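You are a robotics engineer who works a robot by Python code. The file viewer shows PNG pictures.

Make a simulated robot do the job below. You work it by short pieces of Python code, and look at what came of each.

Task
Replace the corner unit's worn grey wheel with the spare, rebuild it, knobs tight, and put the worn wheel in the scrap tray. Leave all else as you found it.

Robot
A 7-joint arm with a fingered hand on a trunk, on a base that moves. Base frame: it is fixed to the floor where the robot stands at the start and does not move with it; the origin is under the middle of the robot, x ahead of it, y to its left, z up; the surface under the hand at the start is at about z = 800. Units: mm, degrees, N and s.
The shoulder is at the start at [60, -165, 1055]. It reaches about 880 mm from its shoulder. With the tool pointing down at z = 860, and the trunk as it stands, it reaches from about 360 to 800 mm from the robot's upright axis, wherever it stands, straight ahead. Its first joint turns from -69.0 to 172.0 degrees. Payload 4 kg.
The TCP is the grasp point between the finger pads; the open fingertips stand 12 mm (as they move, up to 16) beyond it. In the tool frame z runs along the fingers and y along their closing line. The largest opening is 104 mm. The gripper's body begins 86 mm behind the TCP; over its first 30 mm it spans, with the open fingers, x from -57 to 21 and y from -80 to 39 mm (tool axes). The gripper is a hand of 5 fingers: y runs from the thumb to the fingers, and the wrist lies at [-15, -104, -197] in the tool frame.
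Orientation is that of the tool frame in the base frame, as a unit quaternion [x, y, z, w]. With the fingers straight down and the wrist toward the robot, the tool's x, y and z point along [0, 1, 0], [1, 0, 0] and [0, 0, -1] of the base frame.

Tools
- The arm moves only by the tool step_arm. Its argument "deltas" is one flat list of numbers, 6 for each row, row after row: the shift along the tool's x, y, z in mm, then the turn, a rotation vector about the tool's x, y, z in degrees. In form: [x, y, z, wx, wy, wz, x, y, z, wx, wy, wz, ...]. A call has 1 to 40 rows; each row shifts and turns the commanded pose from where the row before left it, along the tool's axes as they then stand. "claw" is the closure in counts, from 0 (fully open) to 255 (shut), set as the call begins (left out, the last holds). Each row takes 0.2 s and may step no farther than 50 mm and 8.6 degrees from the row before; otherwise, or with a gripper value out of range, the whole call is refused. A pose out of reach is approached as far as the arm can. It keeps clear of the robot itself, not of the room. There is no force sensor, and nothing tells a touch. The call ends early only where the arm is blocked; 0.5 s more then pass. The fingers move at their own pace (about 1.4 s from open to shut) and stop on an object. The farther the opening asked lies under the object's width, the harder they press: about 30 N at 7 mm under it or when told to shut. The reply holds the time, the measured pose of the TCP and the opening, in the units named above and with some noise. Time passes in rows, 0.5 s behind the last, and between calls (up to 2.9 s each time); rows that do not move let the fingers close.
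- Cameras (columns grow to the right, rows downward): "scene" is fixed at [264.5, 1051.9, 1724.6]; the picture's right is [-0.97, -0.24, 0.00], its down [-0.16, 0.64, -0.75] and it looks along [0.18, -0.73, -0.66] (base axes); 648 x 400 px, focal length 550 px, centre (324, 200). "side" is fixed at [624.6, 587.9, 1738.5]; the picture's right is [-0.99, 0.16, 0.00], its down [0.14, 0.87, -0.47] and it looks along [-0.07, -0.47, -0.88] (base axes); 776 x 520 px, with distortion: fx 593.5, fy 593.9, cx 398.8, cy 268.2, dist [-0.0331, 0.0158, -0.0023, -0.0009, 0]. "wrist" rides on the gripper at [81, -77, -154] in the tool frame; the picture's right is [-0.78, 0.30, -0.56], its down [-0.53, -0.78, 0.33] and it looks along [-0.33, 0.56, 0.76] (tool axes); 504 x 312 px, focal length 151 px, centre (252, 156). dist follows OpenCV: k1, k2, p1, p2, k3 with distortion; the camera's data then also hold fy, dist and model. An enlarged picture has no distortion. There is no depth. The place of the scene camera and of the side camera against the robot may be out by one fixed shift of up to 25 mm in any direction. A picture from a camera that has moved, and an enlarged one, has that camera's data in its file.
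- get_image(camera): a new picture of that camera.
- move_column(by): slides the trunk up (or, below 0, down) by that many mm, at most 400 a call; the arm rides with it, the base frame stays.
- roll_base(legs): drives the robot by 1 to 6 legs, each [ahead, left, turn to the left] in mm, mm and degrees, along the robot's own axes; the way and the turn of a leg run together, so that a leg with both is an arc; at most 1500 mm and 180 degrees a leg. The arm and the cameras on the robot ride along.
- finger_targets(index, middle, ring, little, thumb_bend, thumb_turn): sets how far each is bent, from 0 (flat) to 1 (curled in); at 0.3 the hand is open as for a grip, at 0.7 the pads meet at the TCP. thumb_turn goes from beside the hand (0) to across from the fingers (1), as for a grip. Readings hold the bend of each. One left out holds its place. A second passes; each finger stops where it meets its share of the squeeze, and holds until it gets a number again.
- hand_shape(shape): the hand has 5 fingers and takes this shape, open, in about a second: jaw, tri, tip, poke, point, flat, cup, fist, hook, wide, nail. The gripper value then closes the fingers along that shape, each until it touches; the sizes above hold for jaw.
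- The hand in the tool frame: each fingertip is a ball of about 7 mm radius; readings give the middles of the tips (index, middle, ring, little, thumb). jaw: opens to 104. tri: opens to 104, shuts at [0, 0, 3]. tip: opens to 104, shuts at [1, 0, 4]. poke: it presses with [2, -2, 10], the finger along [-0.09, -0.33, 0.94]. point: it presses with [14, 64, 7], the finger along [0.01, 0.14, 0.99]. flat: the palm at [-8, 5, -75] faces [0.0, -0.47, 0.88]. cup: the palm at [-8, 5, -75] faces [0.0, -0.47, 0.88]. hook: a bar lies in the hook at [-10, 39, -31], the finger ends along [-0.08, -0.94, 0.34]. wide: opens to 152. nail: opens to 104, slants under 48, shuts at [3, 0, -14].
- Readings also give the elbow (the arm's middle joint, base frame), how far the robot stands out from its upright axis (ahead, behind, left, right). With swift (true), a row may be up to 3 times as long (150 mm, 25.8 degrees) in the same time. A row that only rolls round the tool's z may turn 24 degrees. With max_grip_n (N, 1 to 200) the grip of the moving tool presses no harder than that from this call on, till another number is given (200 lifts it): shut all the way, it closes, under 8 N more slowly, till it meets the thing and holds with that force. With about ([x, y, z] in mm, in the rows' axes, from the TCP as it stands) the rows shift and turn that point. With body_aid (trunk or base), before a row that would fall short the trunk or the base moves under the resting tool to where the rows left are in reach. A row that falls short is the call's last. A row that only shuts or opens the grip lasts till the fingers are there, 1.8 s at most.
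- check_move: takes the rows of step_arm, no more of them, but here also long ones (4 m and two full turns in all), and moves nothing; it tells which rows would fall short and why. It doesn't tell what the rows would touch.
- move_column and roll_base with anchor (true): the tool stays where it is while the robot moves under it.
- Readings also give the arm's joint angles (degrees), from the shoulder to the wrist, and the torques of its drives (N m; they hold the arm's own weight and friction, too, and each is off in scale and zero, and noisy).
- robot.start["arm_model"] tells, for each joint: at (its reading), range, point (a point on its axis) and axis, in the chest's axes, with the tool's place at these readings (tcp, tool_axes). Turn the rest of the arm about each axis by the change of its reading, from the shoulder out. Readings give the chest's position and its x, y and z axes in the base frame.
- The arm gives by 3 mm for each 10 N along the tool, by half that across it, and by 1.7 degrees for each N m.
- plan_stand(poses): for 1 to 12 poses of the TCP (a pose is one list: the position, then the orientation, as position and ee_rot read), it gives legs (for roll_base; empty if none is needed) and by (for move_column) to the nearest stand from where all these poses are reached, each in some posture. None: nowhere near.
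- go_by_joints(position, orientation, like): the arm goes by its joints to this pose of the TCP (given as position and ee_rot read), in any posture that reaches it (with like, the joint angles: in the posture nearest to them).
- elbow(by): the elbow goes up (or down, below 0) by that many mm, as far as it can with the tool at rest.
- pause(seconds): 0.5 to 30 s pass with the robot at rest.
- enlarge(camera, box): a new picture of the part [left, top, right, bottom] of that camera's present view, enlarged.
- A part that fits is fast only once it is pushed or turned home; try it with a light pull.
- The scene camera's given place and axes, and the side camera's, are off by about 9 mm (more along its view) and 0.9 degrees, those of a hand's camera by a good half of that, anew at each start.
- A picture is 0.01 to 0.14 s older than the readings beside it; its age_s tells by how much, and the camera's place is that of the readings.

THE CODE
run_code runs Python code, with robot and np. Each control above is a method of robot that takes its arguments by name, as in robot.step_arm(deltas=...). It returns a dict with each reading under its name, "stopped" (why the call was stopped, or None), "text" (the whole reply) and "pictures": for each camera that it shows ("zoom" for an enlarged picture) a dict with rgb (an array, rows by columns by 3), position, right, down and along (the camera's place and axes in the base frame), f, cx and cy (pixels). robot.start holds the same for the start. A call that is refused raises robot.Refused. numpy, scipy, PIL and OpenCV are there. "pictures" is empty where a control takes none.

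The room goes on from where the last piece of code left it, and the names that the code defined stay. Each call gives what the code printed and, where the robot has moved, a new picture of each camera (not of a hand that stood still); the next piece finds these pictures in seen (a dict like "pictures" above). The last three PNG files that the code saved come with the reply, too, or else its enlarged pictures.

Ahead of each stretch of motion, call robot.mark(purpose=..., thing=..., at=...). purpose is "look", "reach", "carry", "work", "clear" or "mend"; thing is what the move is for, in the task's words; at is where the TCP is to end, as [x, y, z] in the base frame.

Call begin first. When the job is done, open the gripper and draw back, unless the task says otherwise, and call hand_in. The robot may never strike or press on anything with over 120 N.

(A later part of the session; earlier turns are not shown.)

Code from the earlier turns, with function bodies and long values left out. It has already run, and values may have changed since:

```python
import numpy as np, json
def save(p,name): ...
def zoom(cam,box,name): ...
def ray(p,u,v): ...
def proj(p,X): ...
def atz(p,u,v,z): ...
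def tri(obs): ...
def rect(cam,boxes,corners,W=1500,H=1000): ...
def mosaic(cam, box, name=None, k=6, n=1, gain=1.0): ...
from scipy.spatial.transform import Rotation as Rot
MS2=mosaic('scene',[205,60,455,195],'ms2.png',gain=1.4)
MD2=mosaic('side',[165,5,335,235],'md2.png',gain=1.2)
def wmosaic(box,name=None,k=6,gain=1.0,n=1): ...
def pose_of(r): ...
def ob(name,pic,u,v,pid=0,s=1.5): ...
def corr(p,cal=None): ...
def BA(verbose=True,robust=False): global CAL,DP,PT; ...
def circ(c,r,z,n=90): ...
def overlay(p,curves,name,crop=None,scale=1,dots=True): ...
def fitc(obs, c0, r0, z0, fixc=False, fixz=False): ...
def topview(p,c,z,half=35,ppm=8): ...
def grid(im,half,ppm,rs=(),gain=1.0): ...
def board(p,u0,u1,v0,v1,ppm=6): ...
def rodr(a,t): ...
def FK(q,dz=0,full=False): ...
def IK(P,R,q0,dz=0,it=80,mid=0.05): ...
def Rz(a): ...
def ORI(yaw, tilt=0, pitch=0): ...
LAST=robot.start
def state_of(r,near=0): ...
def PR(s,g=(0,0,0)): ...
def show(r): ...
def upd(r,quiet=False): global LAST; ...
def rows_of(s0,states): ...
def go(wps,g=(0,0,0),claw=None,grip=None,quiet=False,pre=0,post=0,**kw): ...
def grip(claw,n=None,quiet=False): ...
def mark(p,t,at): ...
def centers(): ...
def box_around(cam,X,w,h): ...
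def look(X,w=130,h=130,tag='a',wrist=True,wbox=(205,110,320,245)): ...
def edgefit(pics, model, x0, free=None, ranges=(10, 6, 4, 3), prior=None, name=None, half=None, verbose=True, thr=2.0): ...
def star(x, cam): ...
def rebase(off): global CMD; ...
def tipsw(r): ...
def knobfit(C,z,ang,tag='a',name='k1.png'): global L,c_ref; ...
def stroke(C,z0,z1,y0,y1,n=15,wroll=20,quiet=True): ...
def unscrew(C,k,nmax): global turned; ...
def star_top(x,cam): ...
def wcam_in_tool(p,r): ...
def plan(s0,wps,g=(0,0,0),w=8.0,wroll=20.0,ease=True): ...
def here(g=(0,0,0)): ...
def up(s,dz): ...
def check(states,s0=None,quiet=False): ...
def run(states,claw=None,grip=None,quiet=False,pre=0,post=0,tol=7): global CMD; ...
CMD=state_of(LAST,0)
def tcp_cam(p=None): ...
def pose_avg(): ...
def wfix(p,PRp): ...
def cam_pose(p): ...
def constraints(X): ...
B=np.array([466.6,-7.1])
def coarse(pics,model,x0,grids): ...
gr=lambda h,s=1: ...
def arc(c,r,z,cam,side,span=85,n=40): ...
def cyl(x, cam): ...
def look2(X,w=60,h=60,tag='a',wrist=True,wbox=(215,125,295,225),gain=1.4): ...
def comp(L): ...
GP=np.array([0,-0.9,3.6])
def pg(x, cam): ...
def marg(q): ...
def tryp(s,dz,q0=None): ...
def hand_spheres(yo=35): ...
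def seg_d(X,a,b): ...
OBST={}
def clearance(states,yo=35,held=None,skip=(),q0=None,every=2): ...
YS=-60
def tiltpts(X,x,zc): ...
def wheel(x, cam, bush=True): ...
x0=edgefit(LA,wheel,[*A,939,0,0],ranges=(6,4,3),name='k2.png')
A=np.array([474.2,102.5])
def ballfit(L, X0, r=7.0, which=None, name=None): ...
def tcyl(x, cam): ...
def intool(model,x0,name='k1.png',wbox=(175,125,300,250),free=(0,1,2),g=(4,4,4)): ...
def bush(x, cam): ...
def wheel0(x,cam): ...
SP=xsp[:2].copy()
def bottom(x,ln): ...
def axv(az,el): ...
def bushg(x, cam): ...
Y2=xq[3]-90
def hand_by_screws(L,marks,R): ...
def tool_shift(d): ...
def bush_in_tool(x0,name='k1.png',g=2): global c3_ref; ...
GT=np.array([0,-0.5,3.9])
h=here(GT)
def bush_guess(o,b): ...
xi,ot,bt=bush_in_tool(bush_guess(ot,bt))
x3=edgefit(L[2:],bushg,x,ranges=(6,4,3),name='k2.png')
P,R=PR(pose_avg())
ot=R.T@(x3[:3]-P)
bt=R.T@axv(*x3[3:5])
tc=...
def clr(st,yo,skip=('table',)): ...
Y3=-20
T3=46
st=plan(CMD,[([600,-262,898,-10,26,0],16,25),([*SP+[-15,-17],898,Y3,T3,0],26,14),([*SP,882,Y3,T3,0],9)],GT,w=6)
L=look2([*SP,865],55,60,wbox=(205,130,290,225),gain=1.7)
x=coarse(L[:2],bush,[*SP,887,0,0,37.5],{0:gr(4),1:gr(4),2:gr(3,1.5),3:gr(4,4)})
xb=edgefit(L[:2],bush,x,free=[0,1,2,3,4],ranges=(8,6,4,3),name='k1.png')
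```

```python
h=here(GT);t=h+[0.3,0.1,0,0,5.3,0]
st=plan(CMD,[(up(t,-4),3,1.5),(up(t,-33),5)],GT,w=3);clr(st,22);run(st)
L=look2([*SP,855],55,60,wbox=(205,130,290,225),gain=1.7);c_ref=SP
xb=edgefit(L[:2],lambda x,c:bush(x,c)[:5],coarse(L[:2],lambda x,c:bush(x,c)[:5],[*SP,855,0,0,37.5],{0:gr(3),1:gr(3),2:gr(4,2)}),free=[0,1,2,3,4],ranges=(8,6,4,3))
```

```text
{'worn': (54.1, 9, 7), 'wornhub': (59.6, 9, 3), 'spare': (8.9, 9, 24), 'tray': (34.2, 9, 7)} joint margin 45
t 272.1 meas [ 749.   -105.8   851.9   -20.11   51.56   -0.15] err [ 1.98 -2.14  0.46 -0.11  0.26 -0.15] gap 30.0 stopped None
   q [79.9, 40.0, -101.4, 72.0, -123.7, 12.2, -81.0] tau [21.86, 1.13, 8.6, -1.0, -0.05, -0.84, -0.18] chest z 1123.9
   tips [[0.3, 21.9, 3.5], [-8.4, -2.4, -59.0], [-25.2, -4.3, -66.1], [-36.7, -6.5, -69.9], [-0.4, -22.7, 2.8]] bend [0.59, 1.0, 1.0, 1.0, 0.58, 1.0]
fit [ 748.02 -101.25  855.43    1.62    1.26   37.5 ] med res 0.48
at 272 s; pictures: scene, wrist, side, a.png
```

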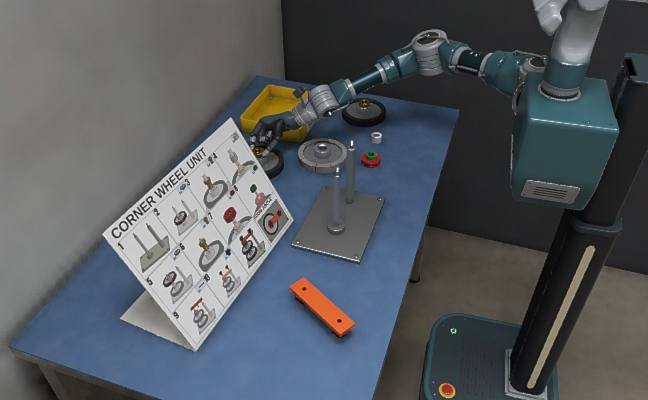

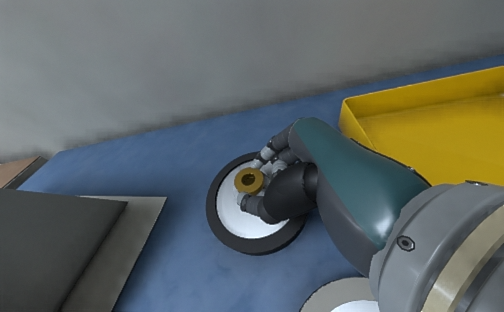

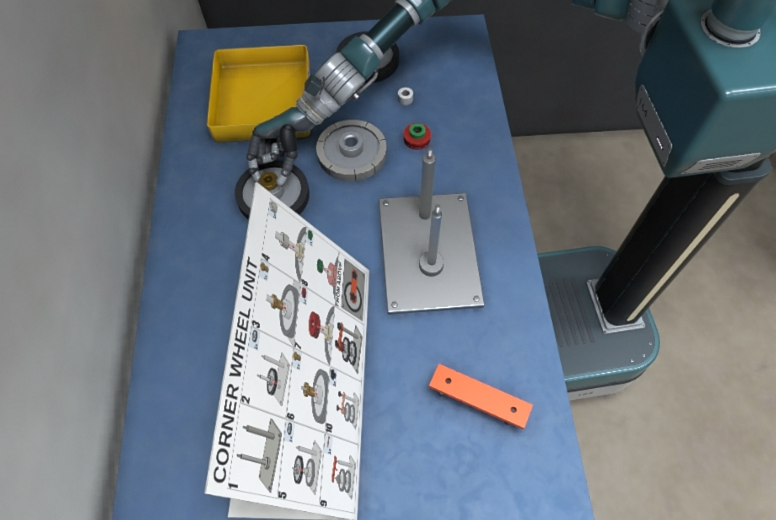

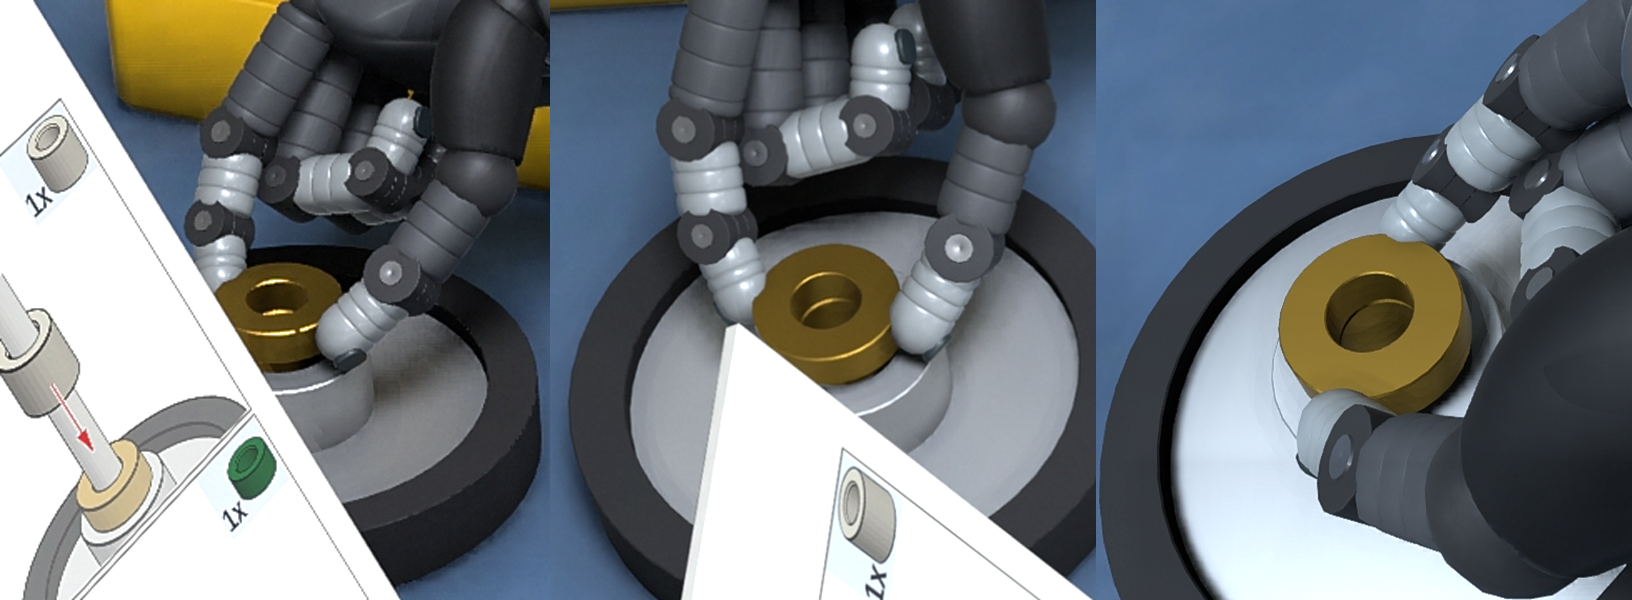

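```python
go([(up(CMD,-2.0),3)],ease=False,claw=255,grip=2,quiet=True)
mark('clear','brass bush',up(CMD,35));grip(100,quiet=True)
rebase([0.6,-0.5,0.5]);YSPR=-40
h=here(GT);st=plan(CMD,[(up(h,16)+[0,0,0,-2,-4,0],10,8),([*SP,880,YSPR,23,0],12)],GT);clr(st,39)
mark('reach','spare wheel',[*SP,836]);run(st)
r=robot.hand_shape(shape='tri');upd(r)
L=look2([*SP,855],70,70,wbox=(195,125,300,245),gain=1.6);c_ref=SP
xsp=edgefit(L[:2],wheel,[*SP,841.4,0,0],free=[0,1,2],ranges=(6,4,3),name='k1.png')
xi,s=intool(wheel,xsp,name='k2.png');print('wheel - grasp centre by wrist',xi[:3]-(s[:3]+ORI(*s[3:])@GP),'cmd',here(GP),s-CMD)
```

```text
{'spare': (15.3, 1, 24), 'tray': (38.8, 1, 10)} joint margin 32
t 276.4 meas [ 745.8  -104.    881.5   -40.27   23.02    0.01] err [-0.89 -1.78 -2.09 -0.27  0.02  0.01] gap 64.0 stopped None
   q [89.9, 28.8, -101.3, 74.0, -128.5, 60.2, -71.7] tau [22.72, 0.57, 8.25, -1.04, -0.56, -0.02, -0.13] chest z 1124.2
   tips [[0.0, 39.0, 3.3], [-8.9, -4.2, -47.0], [-24.3, -7.0, -56.2], [-35.7, -7.7, -62.1], [-0.1, -41.1, 3.2]] bend [0.45, 0.93, 0.95, 0.96, 0.45, 1.0]
t 277.3 meas [ 745.9  -103.8   881.6   -40.18   23.06    0.1 ] err [-0.79 -1.58 -1.99 -0.18  0.06  0.1 ] gap 99.5 stopped None
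   q [89.9, 28.8, -101.3, 74.0, -128.5, 60.2, -71.8] tau [21.36, -0.1, 8.36, -0.55, -0.61, -0.09, -0.04] chest z 1124.2
   tips [[8.7, 58.9, 3.2], [-9.6, 52.9, 4.3], [-24.3, -7.0, -56.2], [-35.7, -7.7, -62.1], [-0.6, -59.2, 1.5]] bend [0.3, 0.35, 0.95, 0.96, 0.33, 0.98]
fit [ 747.44 -100.64  841.32    0.      0.  ] med res 0.5
wheel - grasp centre by wrist [  2.88   0.72 -37.45] cmd [ 746.91 -100.56  880.28  -40.     23.      0.  ] [-0.77 -0.32 -1.87 -0.18  0.14  0.06]
at 277 s; pictures: scene, wrist, side, a.png, k1.png, k2.png
```

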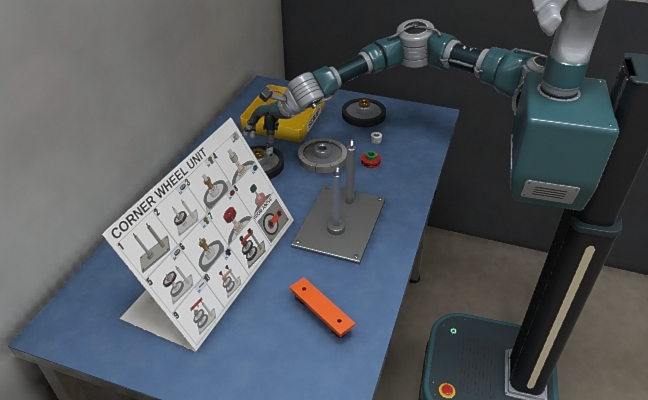

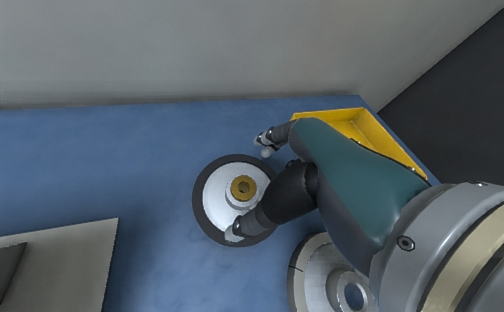

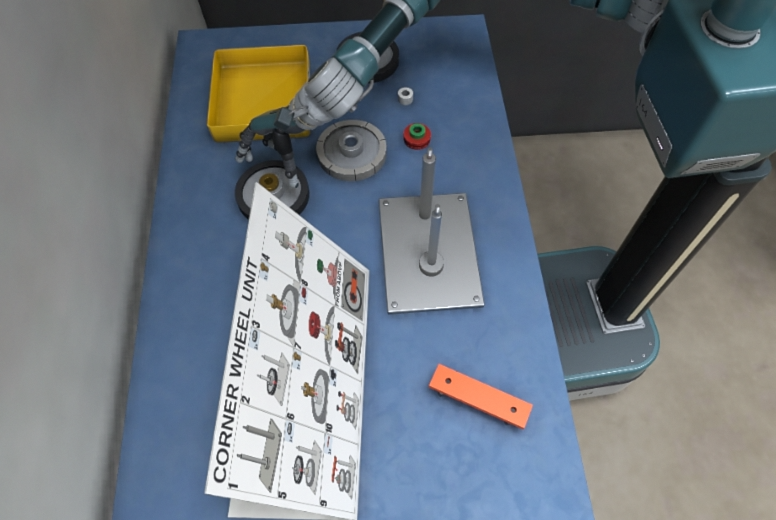

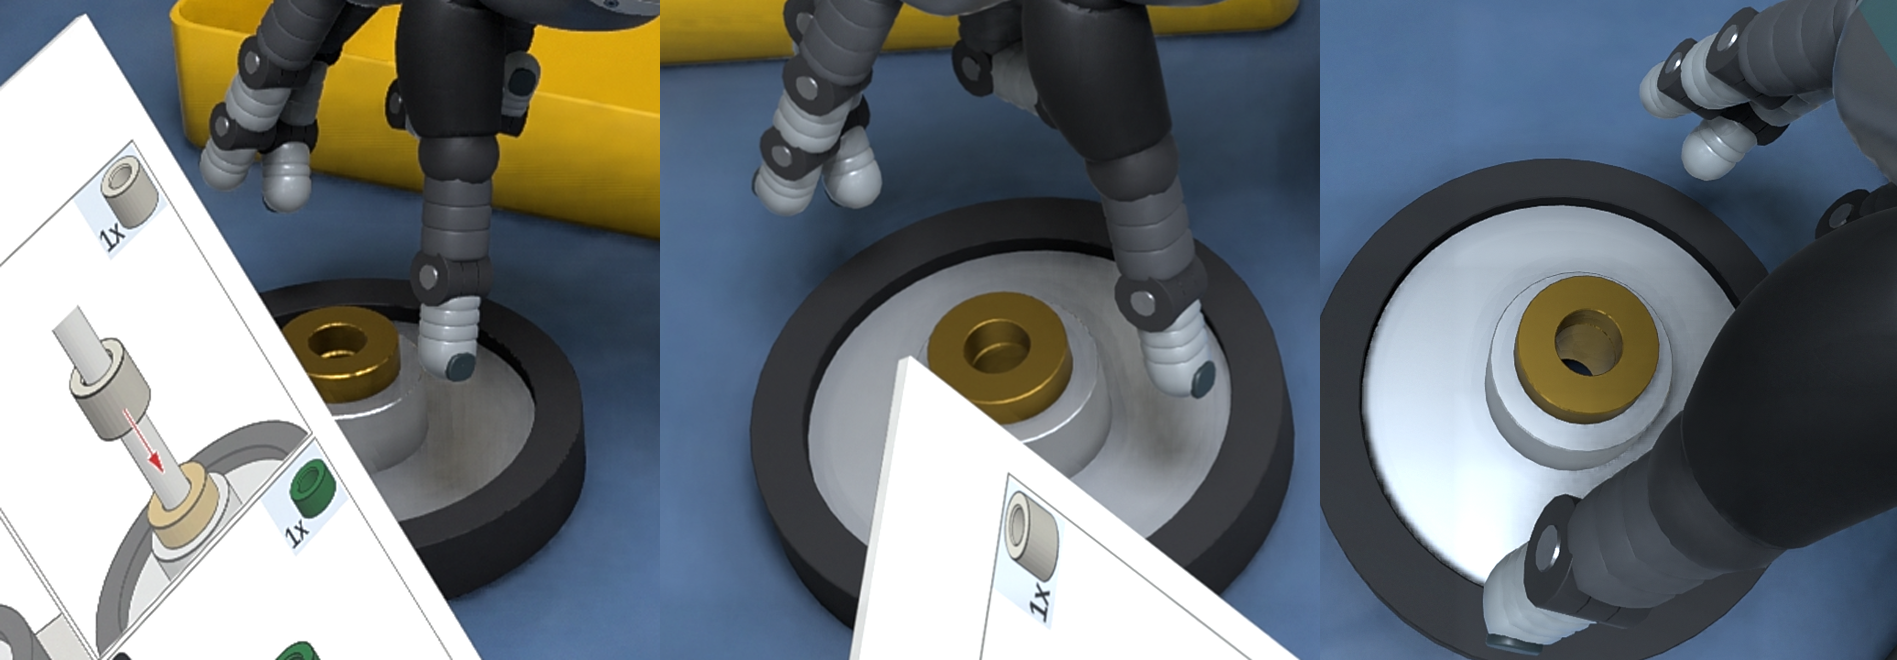

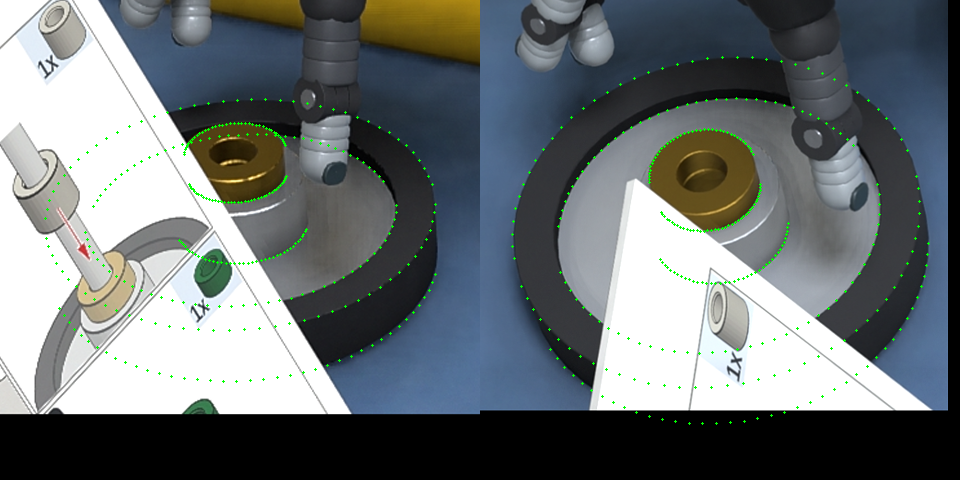

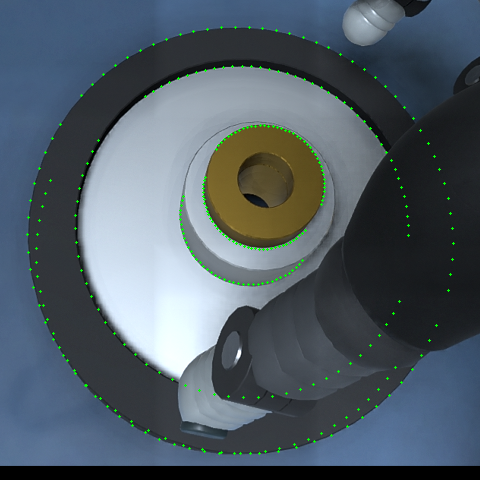

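```python
go([(CMD+[2.6,0.6,-20,0,0,0],10,8),(CMD+[2.6,0.6,-47,0,0,0],8)],claw=100,quiet=True)
xi,s=intool(wheel,xsp,name='k2.png');d=xi[:3]-(s[:3]+ORI(*s[3:])@GP);print('wheel - grasp centre',d)
assert np.hypot(*d[:2])<3 and 7<d[2]<12
grip(255,25)
h=here(GP);mark('carry','spare wheel',[*A,863])
for k_ in ('spare',): OBST.pop(k_)
st=plan(CMD,[(up(h,8),5,4),(up(h,90),25,50),([640,-50,1062,-48,23,0],38,70),([*A,1062,YS,23,0],32,12),([*A,1046,YS,23,0],8)],GP);clr(st,28)
cen=np.array([s_[:3]+ORI(*s_[3:])@GP for s_ in st]);print('wheel bottom when near post',[round(c[2]-31) for c in cen if np.hypot(*(c[:2]-B))<95])
run(st);print(tcp_cam()-CMD)
L=look2([*A,1035],90,80,wbox=(185,120,315,255));c_ref=A
x=coarse(L[:2],wheel,[*A,1055,0,0],{0:gr(4,2),1:gr(4,2),2:gr(4,2),3:gr(2,2),4:gr(2,2)})
xw=edgefit(L[:2],wheel,x,ranges=(8,6,4,3),name='k1.png')
xb=edgefit(L[:2],lambda x,c:bush(x,c)[:5],[*xw[:2],xw[2]+10,xw[3],xw[4],37.5],free=[0,1,2],ranges=(5,4,3));print('bush bottom',bottom(xb,37.5))
```

```text
wheel - grasp centre [-1.01 -0.12  8.43]
t 281.9 meas [ 750.3  -102.8   836.    -40.18   23.06    0.1 ] err [ 1.01 -1.18 -0.59 -0.18  0.06  0.1 ] gap 35.8 stopped None
   q [85.6, 27.0, -102.4, 70.3, -131.7, 56.3, -69.9] tau [22.21, 1.1, 8.2, -1.45, -0.65, 0.03, -0.05] chest z 1124.2
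   tips [[9.1, 25.1, 4.6], [-8.6, 26.1, 3.9], [-24.7, -4.8, -64.5], [-37.3, -6.4, -70.0], [0.2, -28.8, 3.7]] bend [0.56, 0.56, 1.0, 1.0, 0.55, 1.0]
{'shaft': (39.9, 19, 24)} joint margin 21
wheel bottom when near post [1031, 1031]
t 286.3 meas [ 473.6   100.5  1049.5   -60.23   23.19    0.16] err [ 0.17 -0.52  0.19 -0.23  0.19  0.16] gap 34.2 stopped None
   q [122.7, 3.2, -101.3, 106.1, -93.3, 101.2, -15.2] tau [18.05, 3.96, 8.82, -4.25, -1.35, 1.17, 0.01] chest z 1124.9
   tips [[10.3, 23.4, 4.5], [-10.2, 26.3, 4.2], [-24.7, -4.8, -64.5], [-38.1, -6.4, -70.9], [0.2, -28.8, 3.7]] bend [0.56, 0.55, 1.0, 1.0, 0.55, 1.0]
[ 0.83  0.48 -0.39 -0.23  0.14  0.13]
fit [ 471.78  101.52 1054.45    1.49   -2.3 ] med res 0.49
fit [ 471.64  101.38 1064.7     1.49   -2.3    37.5 ] med res 0.49
bush bottom [ 473.15  102.35 1027.25]
at 286 s; pictures: scene, wrist, side, k2.png, a.png, k1.png
```

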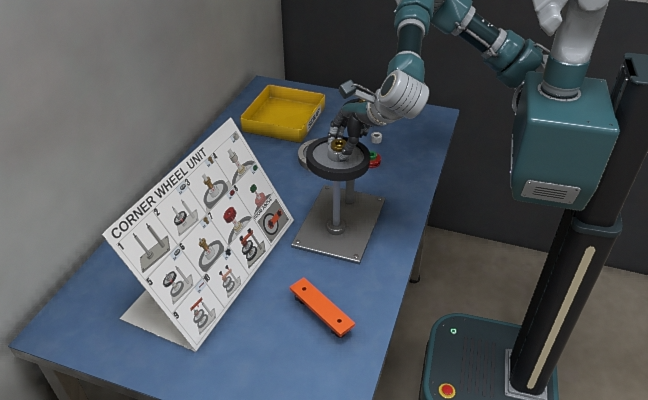

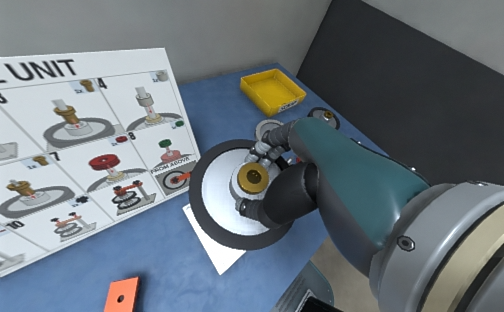

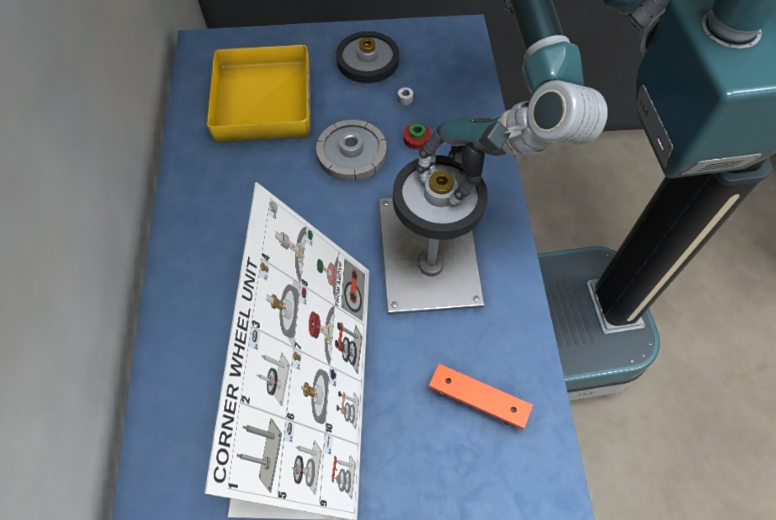

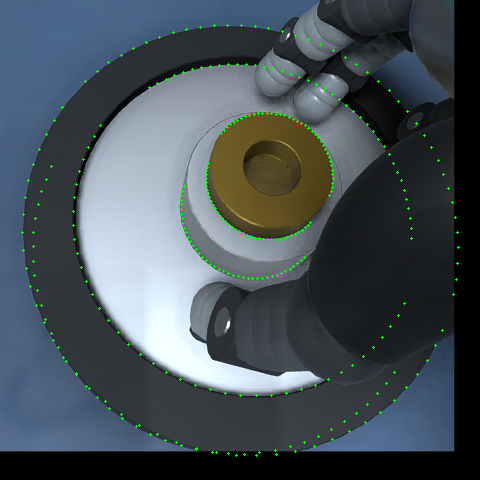

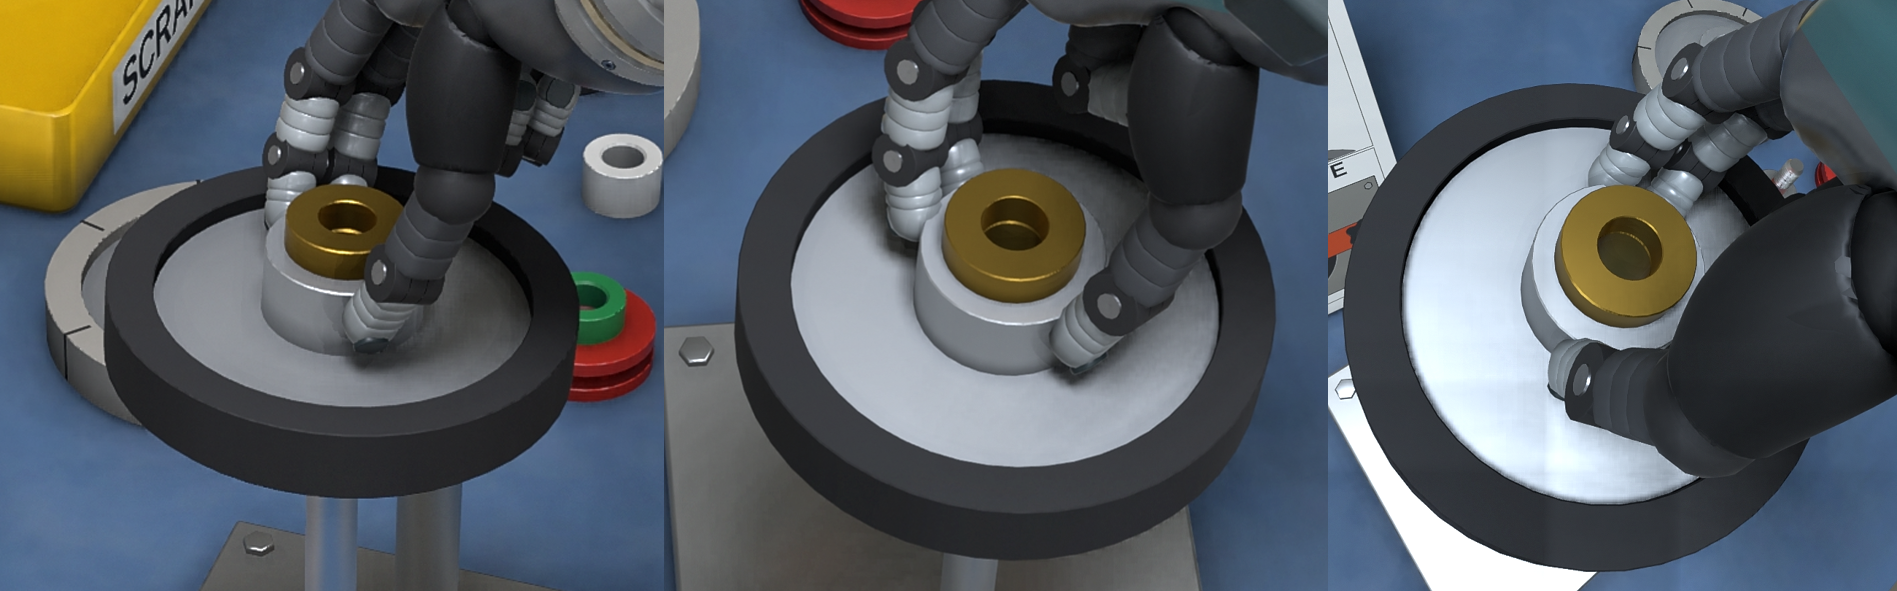

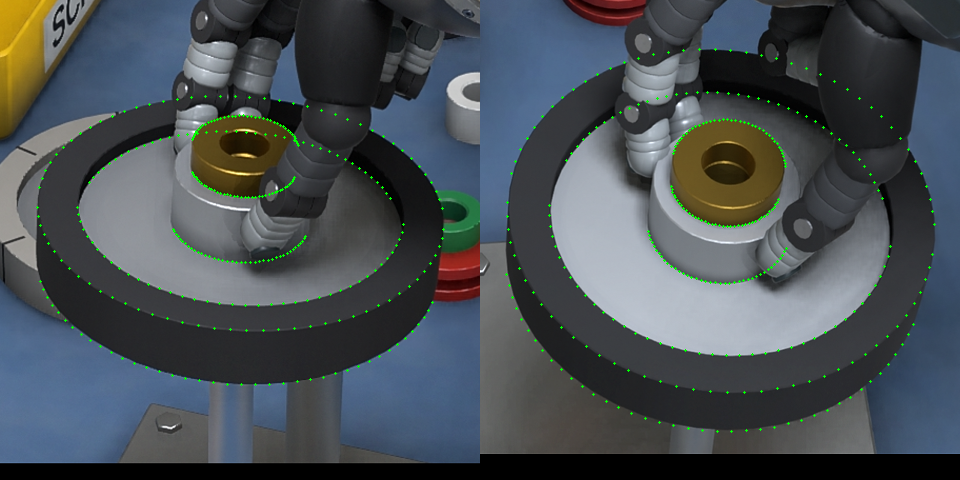

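```python
import inspect
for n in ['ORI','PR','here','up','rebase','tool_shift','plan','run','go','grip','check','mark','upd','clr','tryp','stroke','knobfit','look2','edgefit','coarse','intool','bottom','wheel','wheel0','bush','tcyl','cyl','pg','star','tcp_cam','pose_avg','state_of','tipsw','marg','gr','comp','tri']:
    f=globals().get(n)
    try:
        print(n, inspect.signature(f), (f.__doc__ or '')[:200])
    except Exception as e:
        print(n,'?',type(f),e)
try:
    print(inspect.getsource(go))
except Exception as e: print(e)
print(CMD, here(GP))
print({k:v for k,v in LAST.items() if k not in ('pictures','text')})
print(OBST)
```

```text
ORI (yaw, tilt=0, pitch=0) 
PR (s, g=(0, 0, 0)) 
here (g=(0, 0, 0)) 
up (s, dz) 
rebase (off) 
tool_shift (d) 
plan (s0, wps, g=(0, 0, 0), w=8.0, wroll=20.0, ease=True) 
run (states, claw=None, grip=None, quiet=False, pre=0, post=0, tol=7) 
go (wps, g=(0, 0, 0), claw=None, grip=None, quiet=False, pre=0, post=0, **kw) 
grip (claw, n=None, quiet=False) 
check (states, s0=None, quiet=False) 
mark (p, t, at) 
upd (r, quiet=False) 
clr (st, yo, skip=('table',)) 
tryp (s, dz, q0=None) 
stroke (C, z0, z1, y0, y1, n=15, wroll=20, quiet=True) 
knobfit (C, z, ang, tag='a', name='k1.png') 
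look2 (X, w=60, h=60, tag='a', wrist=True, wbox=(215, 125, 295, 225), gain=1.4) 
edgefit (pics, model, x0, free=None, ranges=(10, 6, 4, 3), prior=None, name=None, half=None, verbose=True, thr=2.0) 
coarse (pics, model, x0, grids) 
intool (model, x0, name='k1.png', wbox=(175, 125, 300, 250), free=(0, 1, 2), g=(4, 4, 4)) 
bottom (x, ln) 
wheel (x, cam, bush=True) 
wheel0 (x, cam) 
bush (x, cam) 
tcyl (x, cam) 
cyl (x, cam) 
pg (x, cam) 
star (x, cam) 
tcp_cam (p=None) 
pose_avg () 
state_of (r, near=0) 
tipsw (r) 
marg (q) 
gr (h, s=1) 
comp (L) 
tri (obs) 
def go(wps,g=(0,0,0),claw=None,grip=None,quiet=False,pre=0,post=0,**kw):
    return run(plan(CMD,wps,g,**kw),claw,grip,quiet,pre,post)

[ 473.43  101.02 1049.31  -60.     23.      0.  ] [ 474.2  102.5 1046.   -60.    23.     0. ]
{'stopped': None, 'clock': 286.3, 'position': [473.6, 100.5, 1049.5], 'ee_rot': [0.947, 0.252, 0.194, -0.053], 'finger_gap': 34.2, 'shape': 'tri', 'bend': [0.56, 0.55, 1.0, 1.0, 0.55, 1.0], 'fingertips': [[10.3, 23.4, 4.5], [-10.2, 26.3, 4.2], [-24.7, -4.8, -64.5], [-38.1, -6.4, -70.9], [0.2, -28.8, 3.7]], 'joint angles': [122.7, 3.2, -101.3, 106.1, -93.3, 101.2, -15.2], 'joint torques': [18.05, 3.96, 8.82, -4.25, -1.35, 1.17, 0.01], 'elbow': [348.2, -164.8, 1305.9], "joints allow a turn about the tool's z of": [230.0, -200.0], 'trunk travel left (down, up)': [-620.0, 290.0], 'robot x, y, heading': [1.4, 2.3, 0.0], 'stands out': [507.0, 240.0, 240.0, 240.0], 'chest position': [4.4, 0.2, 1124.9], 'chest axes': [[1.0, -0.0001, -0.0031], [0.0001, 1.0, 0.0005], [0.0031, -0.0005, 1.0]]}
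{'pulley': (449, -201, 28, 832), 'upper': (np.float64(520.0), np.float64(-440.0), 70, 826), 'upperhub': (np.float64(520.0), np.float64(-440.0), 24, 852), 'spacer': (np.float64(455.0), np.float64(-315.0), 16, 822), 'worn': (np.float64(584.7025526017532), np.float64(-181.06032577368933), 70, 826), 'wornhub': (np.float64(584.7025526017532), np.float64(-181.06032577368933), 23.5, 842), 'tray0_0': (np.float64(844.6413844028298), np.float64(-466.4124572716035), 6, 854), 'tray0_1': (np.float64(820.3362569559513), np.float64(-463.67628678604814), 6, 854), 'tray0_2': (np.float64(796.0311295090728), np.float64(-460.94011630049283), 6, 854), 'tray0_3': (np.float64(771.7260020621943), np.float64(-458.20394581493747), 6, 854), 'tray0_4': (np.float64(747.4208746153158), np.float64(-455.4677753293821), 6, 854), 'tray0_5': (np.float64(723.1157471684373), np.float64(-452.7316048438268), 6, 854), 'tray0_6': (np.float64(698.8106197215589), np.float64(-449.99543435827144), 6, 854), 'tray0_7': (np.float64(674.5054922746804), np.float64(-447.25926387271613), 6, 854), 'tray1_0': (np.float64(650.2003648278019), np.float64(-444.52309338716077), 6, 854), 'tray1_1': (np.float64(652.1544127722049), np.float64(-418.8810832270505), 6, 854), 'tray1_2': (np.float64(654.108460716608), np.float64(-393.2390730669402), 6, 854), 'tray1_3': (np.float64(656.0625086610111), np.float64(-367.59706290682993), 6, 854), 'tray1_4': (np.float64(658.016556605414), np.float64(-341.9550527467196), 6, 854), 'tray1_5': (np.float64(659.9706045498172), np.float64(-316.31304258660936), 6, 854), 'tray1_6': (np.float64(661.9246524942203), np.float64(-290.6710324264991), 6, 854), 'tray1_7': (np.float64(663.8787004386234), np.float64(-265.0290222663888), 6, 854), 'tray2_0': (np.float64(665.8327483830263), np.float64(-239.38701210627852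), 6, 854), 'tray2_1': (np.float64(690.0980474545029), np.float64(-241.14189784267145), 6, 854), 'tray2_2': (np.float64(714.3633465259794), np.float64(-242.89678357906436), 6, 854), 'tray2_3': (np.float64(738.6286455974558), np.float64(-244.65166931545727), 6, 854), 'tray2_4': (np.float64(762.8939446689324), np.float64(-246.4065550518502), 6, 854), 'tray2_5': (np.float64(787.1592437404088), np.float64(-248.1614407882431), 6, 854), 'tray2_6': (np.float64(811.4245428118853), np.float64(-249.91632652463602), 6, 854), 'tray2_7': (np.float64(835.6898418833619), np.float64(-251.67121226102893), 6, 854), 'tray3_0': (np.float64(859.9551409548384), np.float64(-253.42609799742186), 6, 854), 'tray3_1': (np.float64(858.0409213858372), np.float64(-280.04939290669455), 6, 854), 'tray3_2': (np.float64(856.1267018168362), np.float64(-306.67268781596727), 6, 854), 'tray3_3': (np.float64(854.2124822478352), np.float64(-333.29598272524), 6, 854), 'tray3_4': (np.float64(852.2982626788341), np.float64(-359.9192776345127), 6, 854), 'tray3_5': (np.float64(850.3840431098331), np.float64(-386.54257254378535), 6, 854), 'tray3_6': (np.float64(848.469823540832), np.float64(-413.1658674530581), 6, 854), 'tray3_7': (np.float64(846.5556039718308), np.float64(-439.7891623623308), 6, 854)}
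at 286 s; pictures: none, as the robot has not moved
```

```python
c_ref=np.array(A)
L=look2([*A,1020],w=110,h=110,tag='a',wrist=False)
xw=edgefit(L[:2],wheel,[471.78,101.52,1054.45,1.49,-2.3],name='k1.png')
print(bottom(xw,27.5))
```

```text
fit [ 471.77  101.67 1054.57    1.47   -2.29] med res 0.5
[ 472.87  102.37 1027.1 ]
at 286 s; pictures: a.png, k1.png
```

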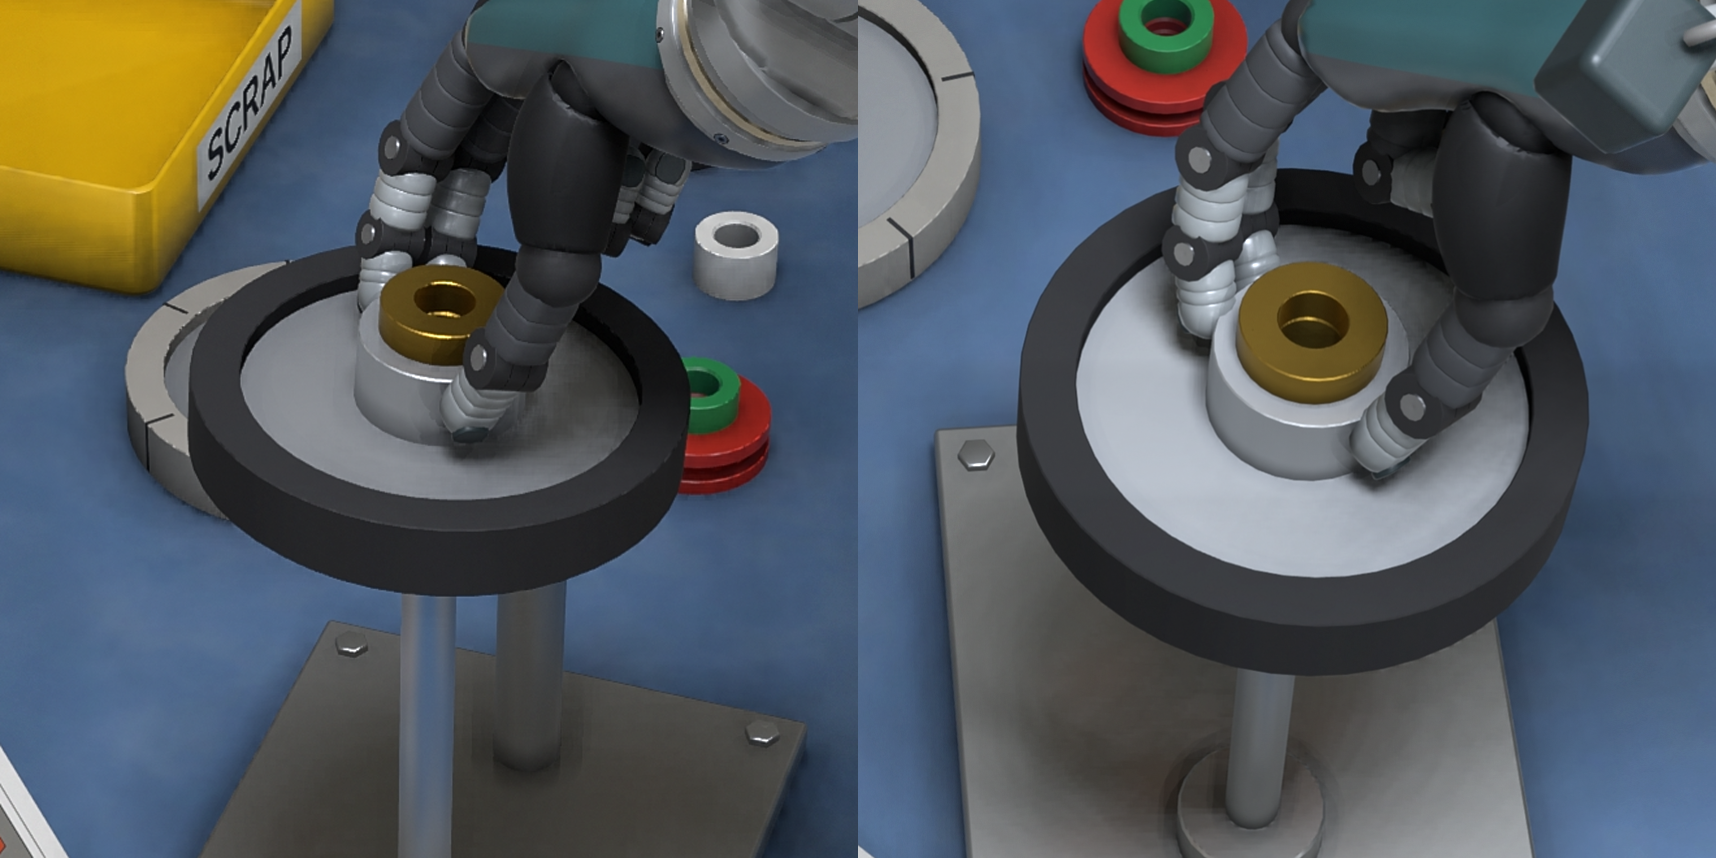

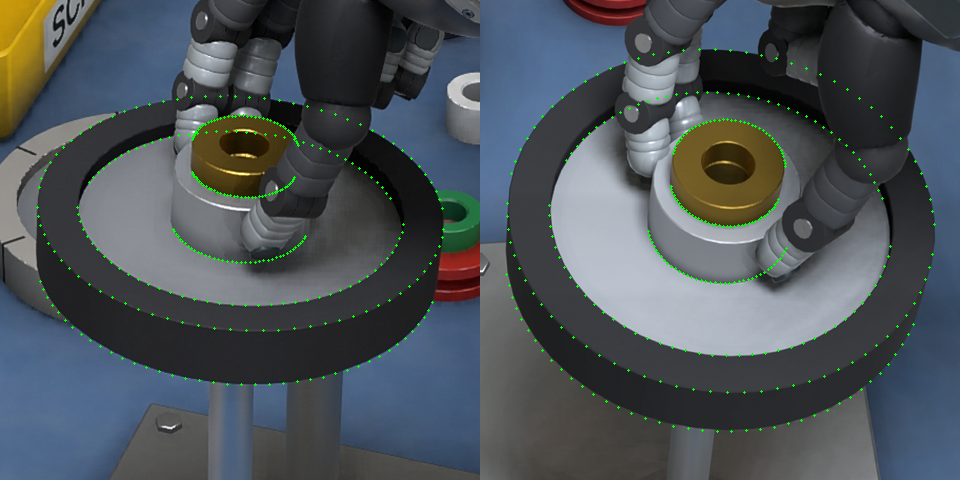

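```python
def state_from(P,R,near):
    return state_of({'position':P,'ee_rot':Rot.from_matrix(R).as_quat()},near)
def corrected(pt,target,tilts=(0,0),s=None):
    # TCP state that takes the held point pt to target and removes the tilts (about world x,y)
    s=CMD if s is None else s
    P,R=PR(s);Rc=Rot.from_rotvec([-tilts[0],-tilts[1],0],degrees=True).as_matrix()
    return state_from(np.array(target,float)+Rc@(P-np.array(pt,float)),Rc@R,s[3])
pb=bottom(xw,27.5)
s1=corrected(pb,[*A,1015],(1.48,-2.3));s2=corrected(pb,[*A,989],(1.48,-2.3))
print(s1,s2,CMD)
clr(up(s2,-147),24)
mark('carry','spare wheel',[474.2,102.5,864])
go([(s1,6,4),(s2,8)])
c_ref=np.array(A)
L=look2([*A,990],w=110,h=110,tag='a',wrist=False)
x0=coarse(L[:2],wheel,[*A,1016.5,0,0],{0:gr(3),1:gr(3),2:gr(3)})
xw=edgefit(L[:2],wheel,x0,name='k1.png')
print(bottom(xw,27.5),A)
```

```text
[ 475.66  101.72 1037.2   -59.95   20.27   -0.14] [ 475.66  101.72 1011.2   -59.95   20.27   -0.14] [ 473.43  101.02 1049.31  -60.     23.      0.  ]
Traceback (most recent call last):
  File "code93", line 11, in <module>
    clr(up(s2,-147),24)
    ~~~^^^^^^^^^^^^^^^^
  File "code86", line 7, in clr
    c,m=clearance(st,yo,skip=skip);t=[v for k,v in c.items() if k.startswith('tray')]
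        ~~~~~~~~~^^^^^^^^^^^^^^^^^
  File "code50", line 15, in clearance
    P,R=PR(s);q,e=IK(P,R,q,dz,20);pj=FK(q,dz,True)[2];mm=min(mm,marg(q))
        ~~^^^
  File "code15", line 10, in PR
    R=ORI(*s[3:6]);return np.array(s[:3],float)-R@np.array(g,float),R
           ~^^^^^
IndexError: invalid index to scalar variable.
at 286 s; pictures: none, as the robot has not moved
```

```python
mark('carry','spare wheel',[474.2,102.5,864])
go([(s1,6,4),(s2,8)])
c_ref=np.array(A)
L=look2([*A,990],w=110,h=110,tag='a',wrist=False)
x0=coarse(L[:2],wheel,[*A,1016.5,0,0],{0:gr(3),1:gr(3),2:gr(3)})
xw=edgefit(L[:2],wheel,x0,name='k1.png')
print(bottom(xw,27.5),A)
```

```text
t 288.1 meas [ 476.9   101.   1009.4   -60.07   20.48   -0.11] err [ 1.24 -0.72 -1.8  -0.12  0.21  0.03] gap 34.2 stopped None
   q [119.0, 1.5, -104.3, 105.3, -94.9, 99.9, -14.7] tau [18.77, 3.71, 8.73, -3.96, -1.15, 1.16, 0.03] chest z 1124.9
   tips [[7.6, 24.6, 3.5], [-9.7, 24.6, 4.3], [-24.7, -4.8, -64.5], [-38.1, -6.4, -70.9], [0.4, -29.0, 2.9]] bend [0.56, 0.56, 1.0, 1.0, 0.55, 1.0]
fit [ 474.46  102.21 1014.42    0.68    0.12] med res 0.49
[474.4  102.54 986.92] [474.2 102.5]
at 288 s; pictures: scene, wrist, side, a.png, k1.png
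```

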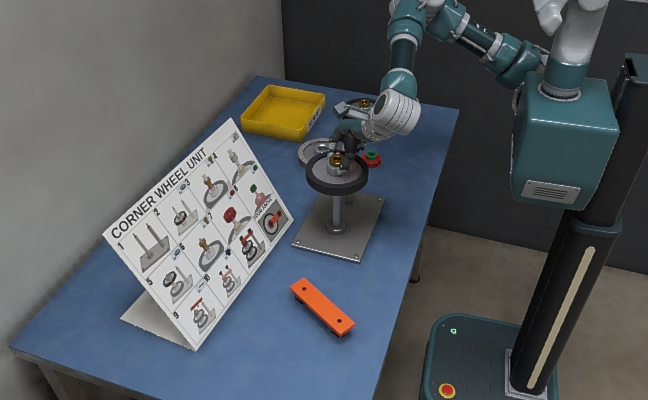

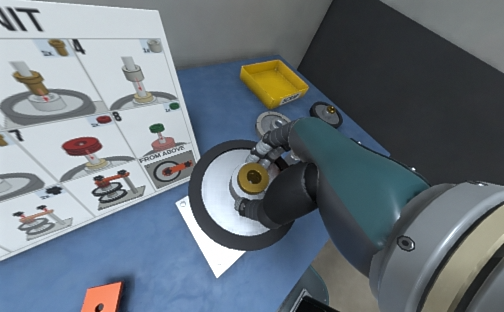

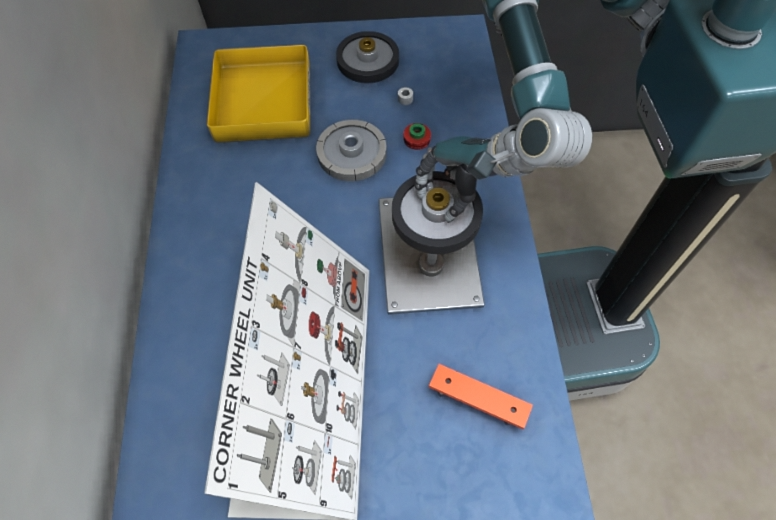

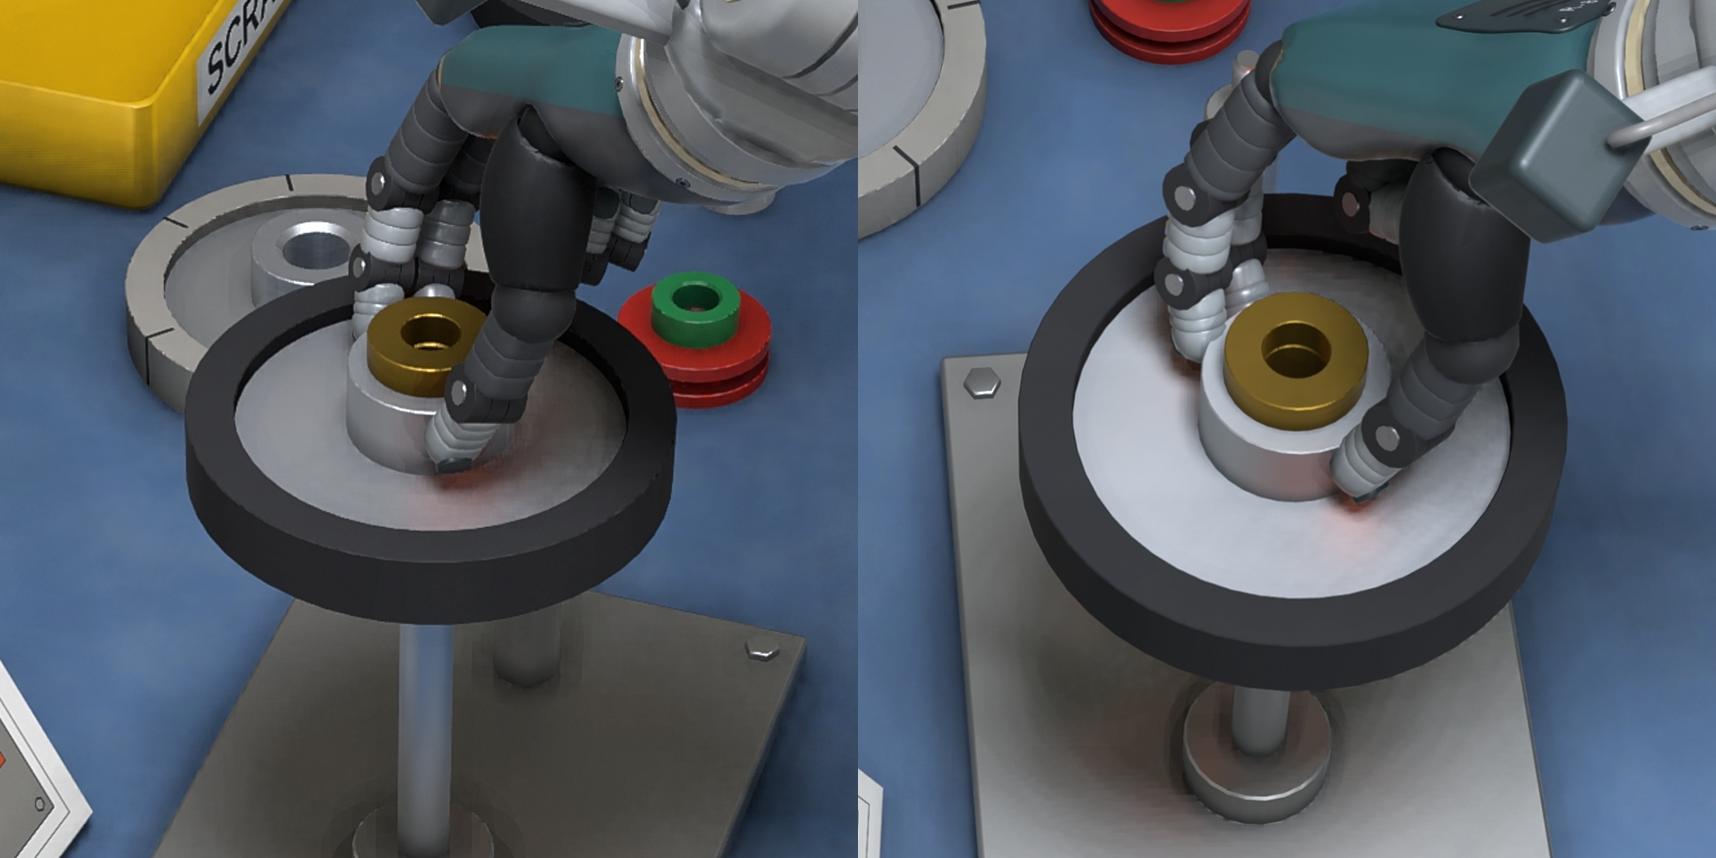

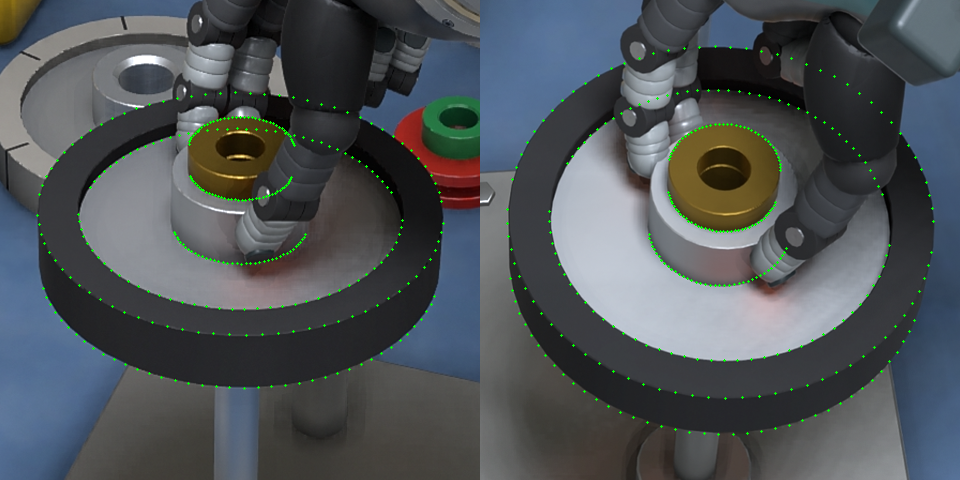

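```python
s3=corrected(bottom(xw,27.5),[*A,986.92-25],(0.5,0.0))
sF=up(s3,-(1014.42-25-869.4))
print(s3,sF)
clr(plan(s3,[(sF,8)]),30)
go([(s3,5)])
L=look2([*A,965],w=110,h=110,tag='a',wrist=False)
x0=coarse(L[:2],wheel0,[*A,989.4,0,0],{0:gr(3),1:gr(3),2:gr(3)})
xw=edgefit(L[:2],wheel,x0,name='k1.png')
print(bottom(xw,27.5),A)
```

```text
[475.46 101.89 986.21 -59.79  20.02  -0.6 ] [475.46 101.89 866.19 -59.79  20.02  -0.6 ]
{'post': (39.2, 17, 26), 'shaft': (4.4, 17, 8)} joint margin 18
t 290.0 meas [476.7  101.1  985.2  -60.    20.25  -0.54] err [ 1.24 -0.79 -1.01 -0.21  0.23  0.06] gap 34.1 stopped None
   q [116.9, 0.7, -106.4, 105.9, -96.9, 98.8, -12.7] tau [19.16, 3.33, 8.16, -3.46, -0.92, 1.56, -0.04] chest z 1124.9
   tips [[7.6, 24.6, 3.5], [-8.5, 26.6, 4.0], [-24.7, -4.8, -64.5], [-38.1, -6.4, -70.9], [-1.2, -29.3, 3.0]] bend [0.57, 0.55, 1.0, 1.0, 0.55, 1.0]
fit [473.81 101.5  989.78  -0.06  -1.04] med res 0.52
[474.31 101.47 962.29] [474.2 102.5]
at 290 s; pictures: scene, wrist, side, a.png, k1.png
```

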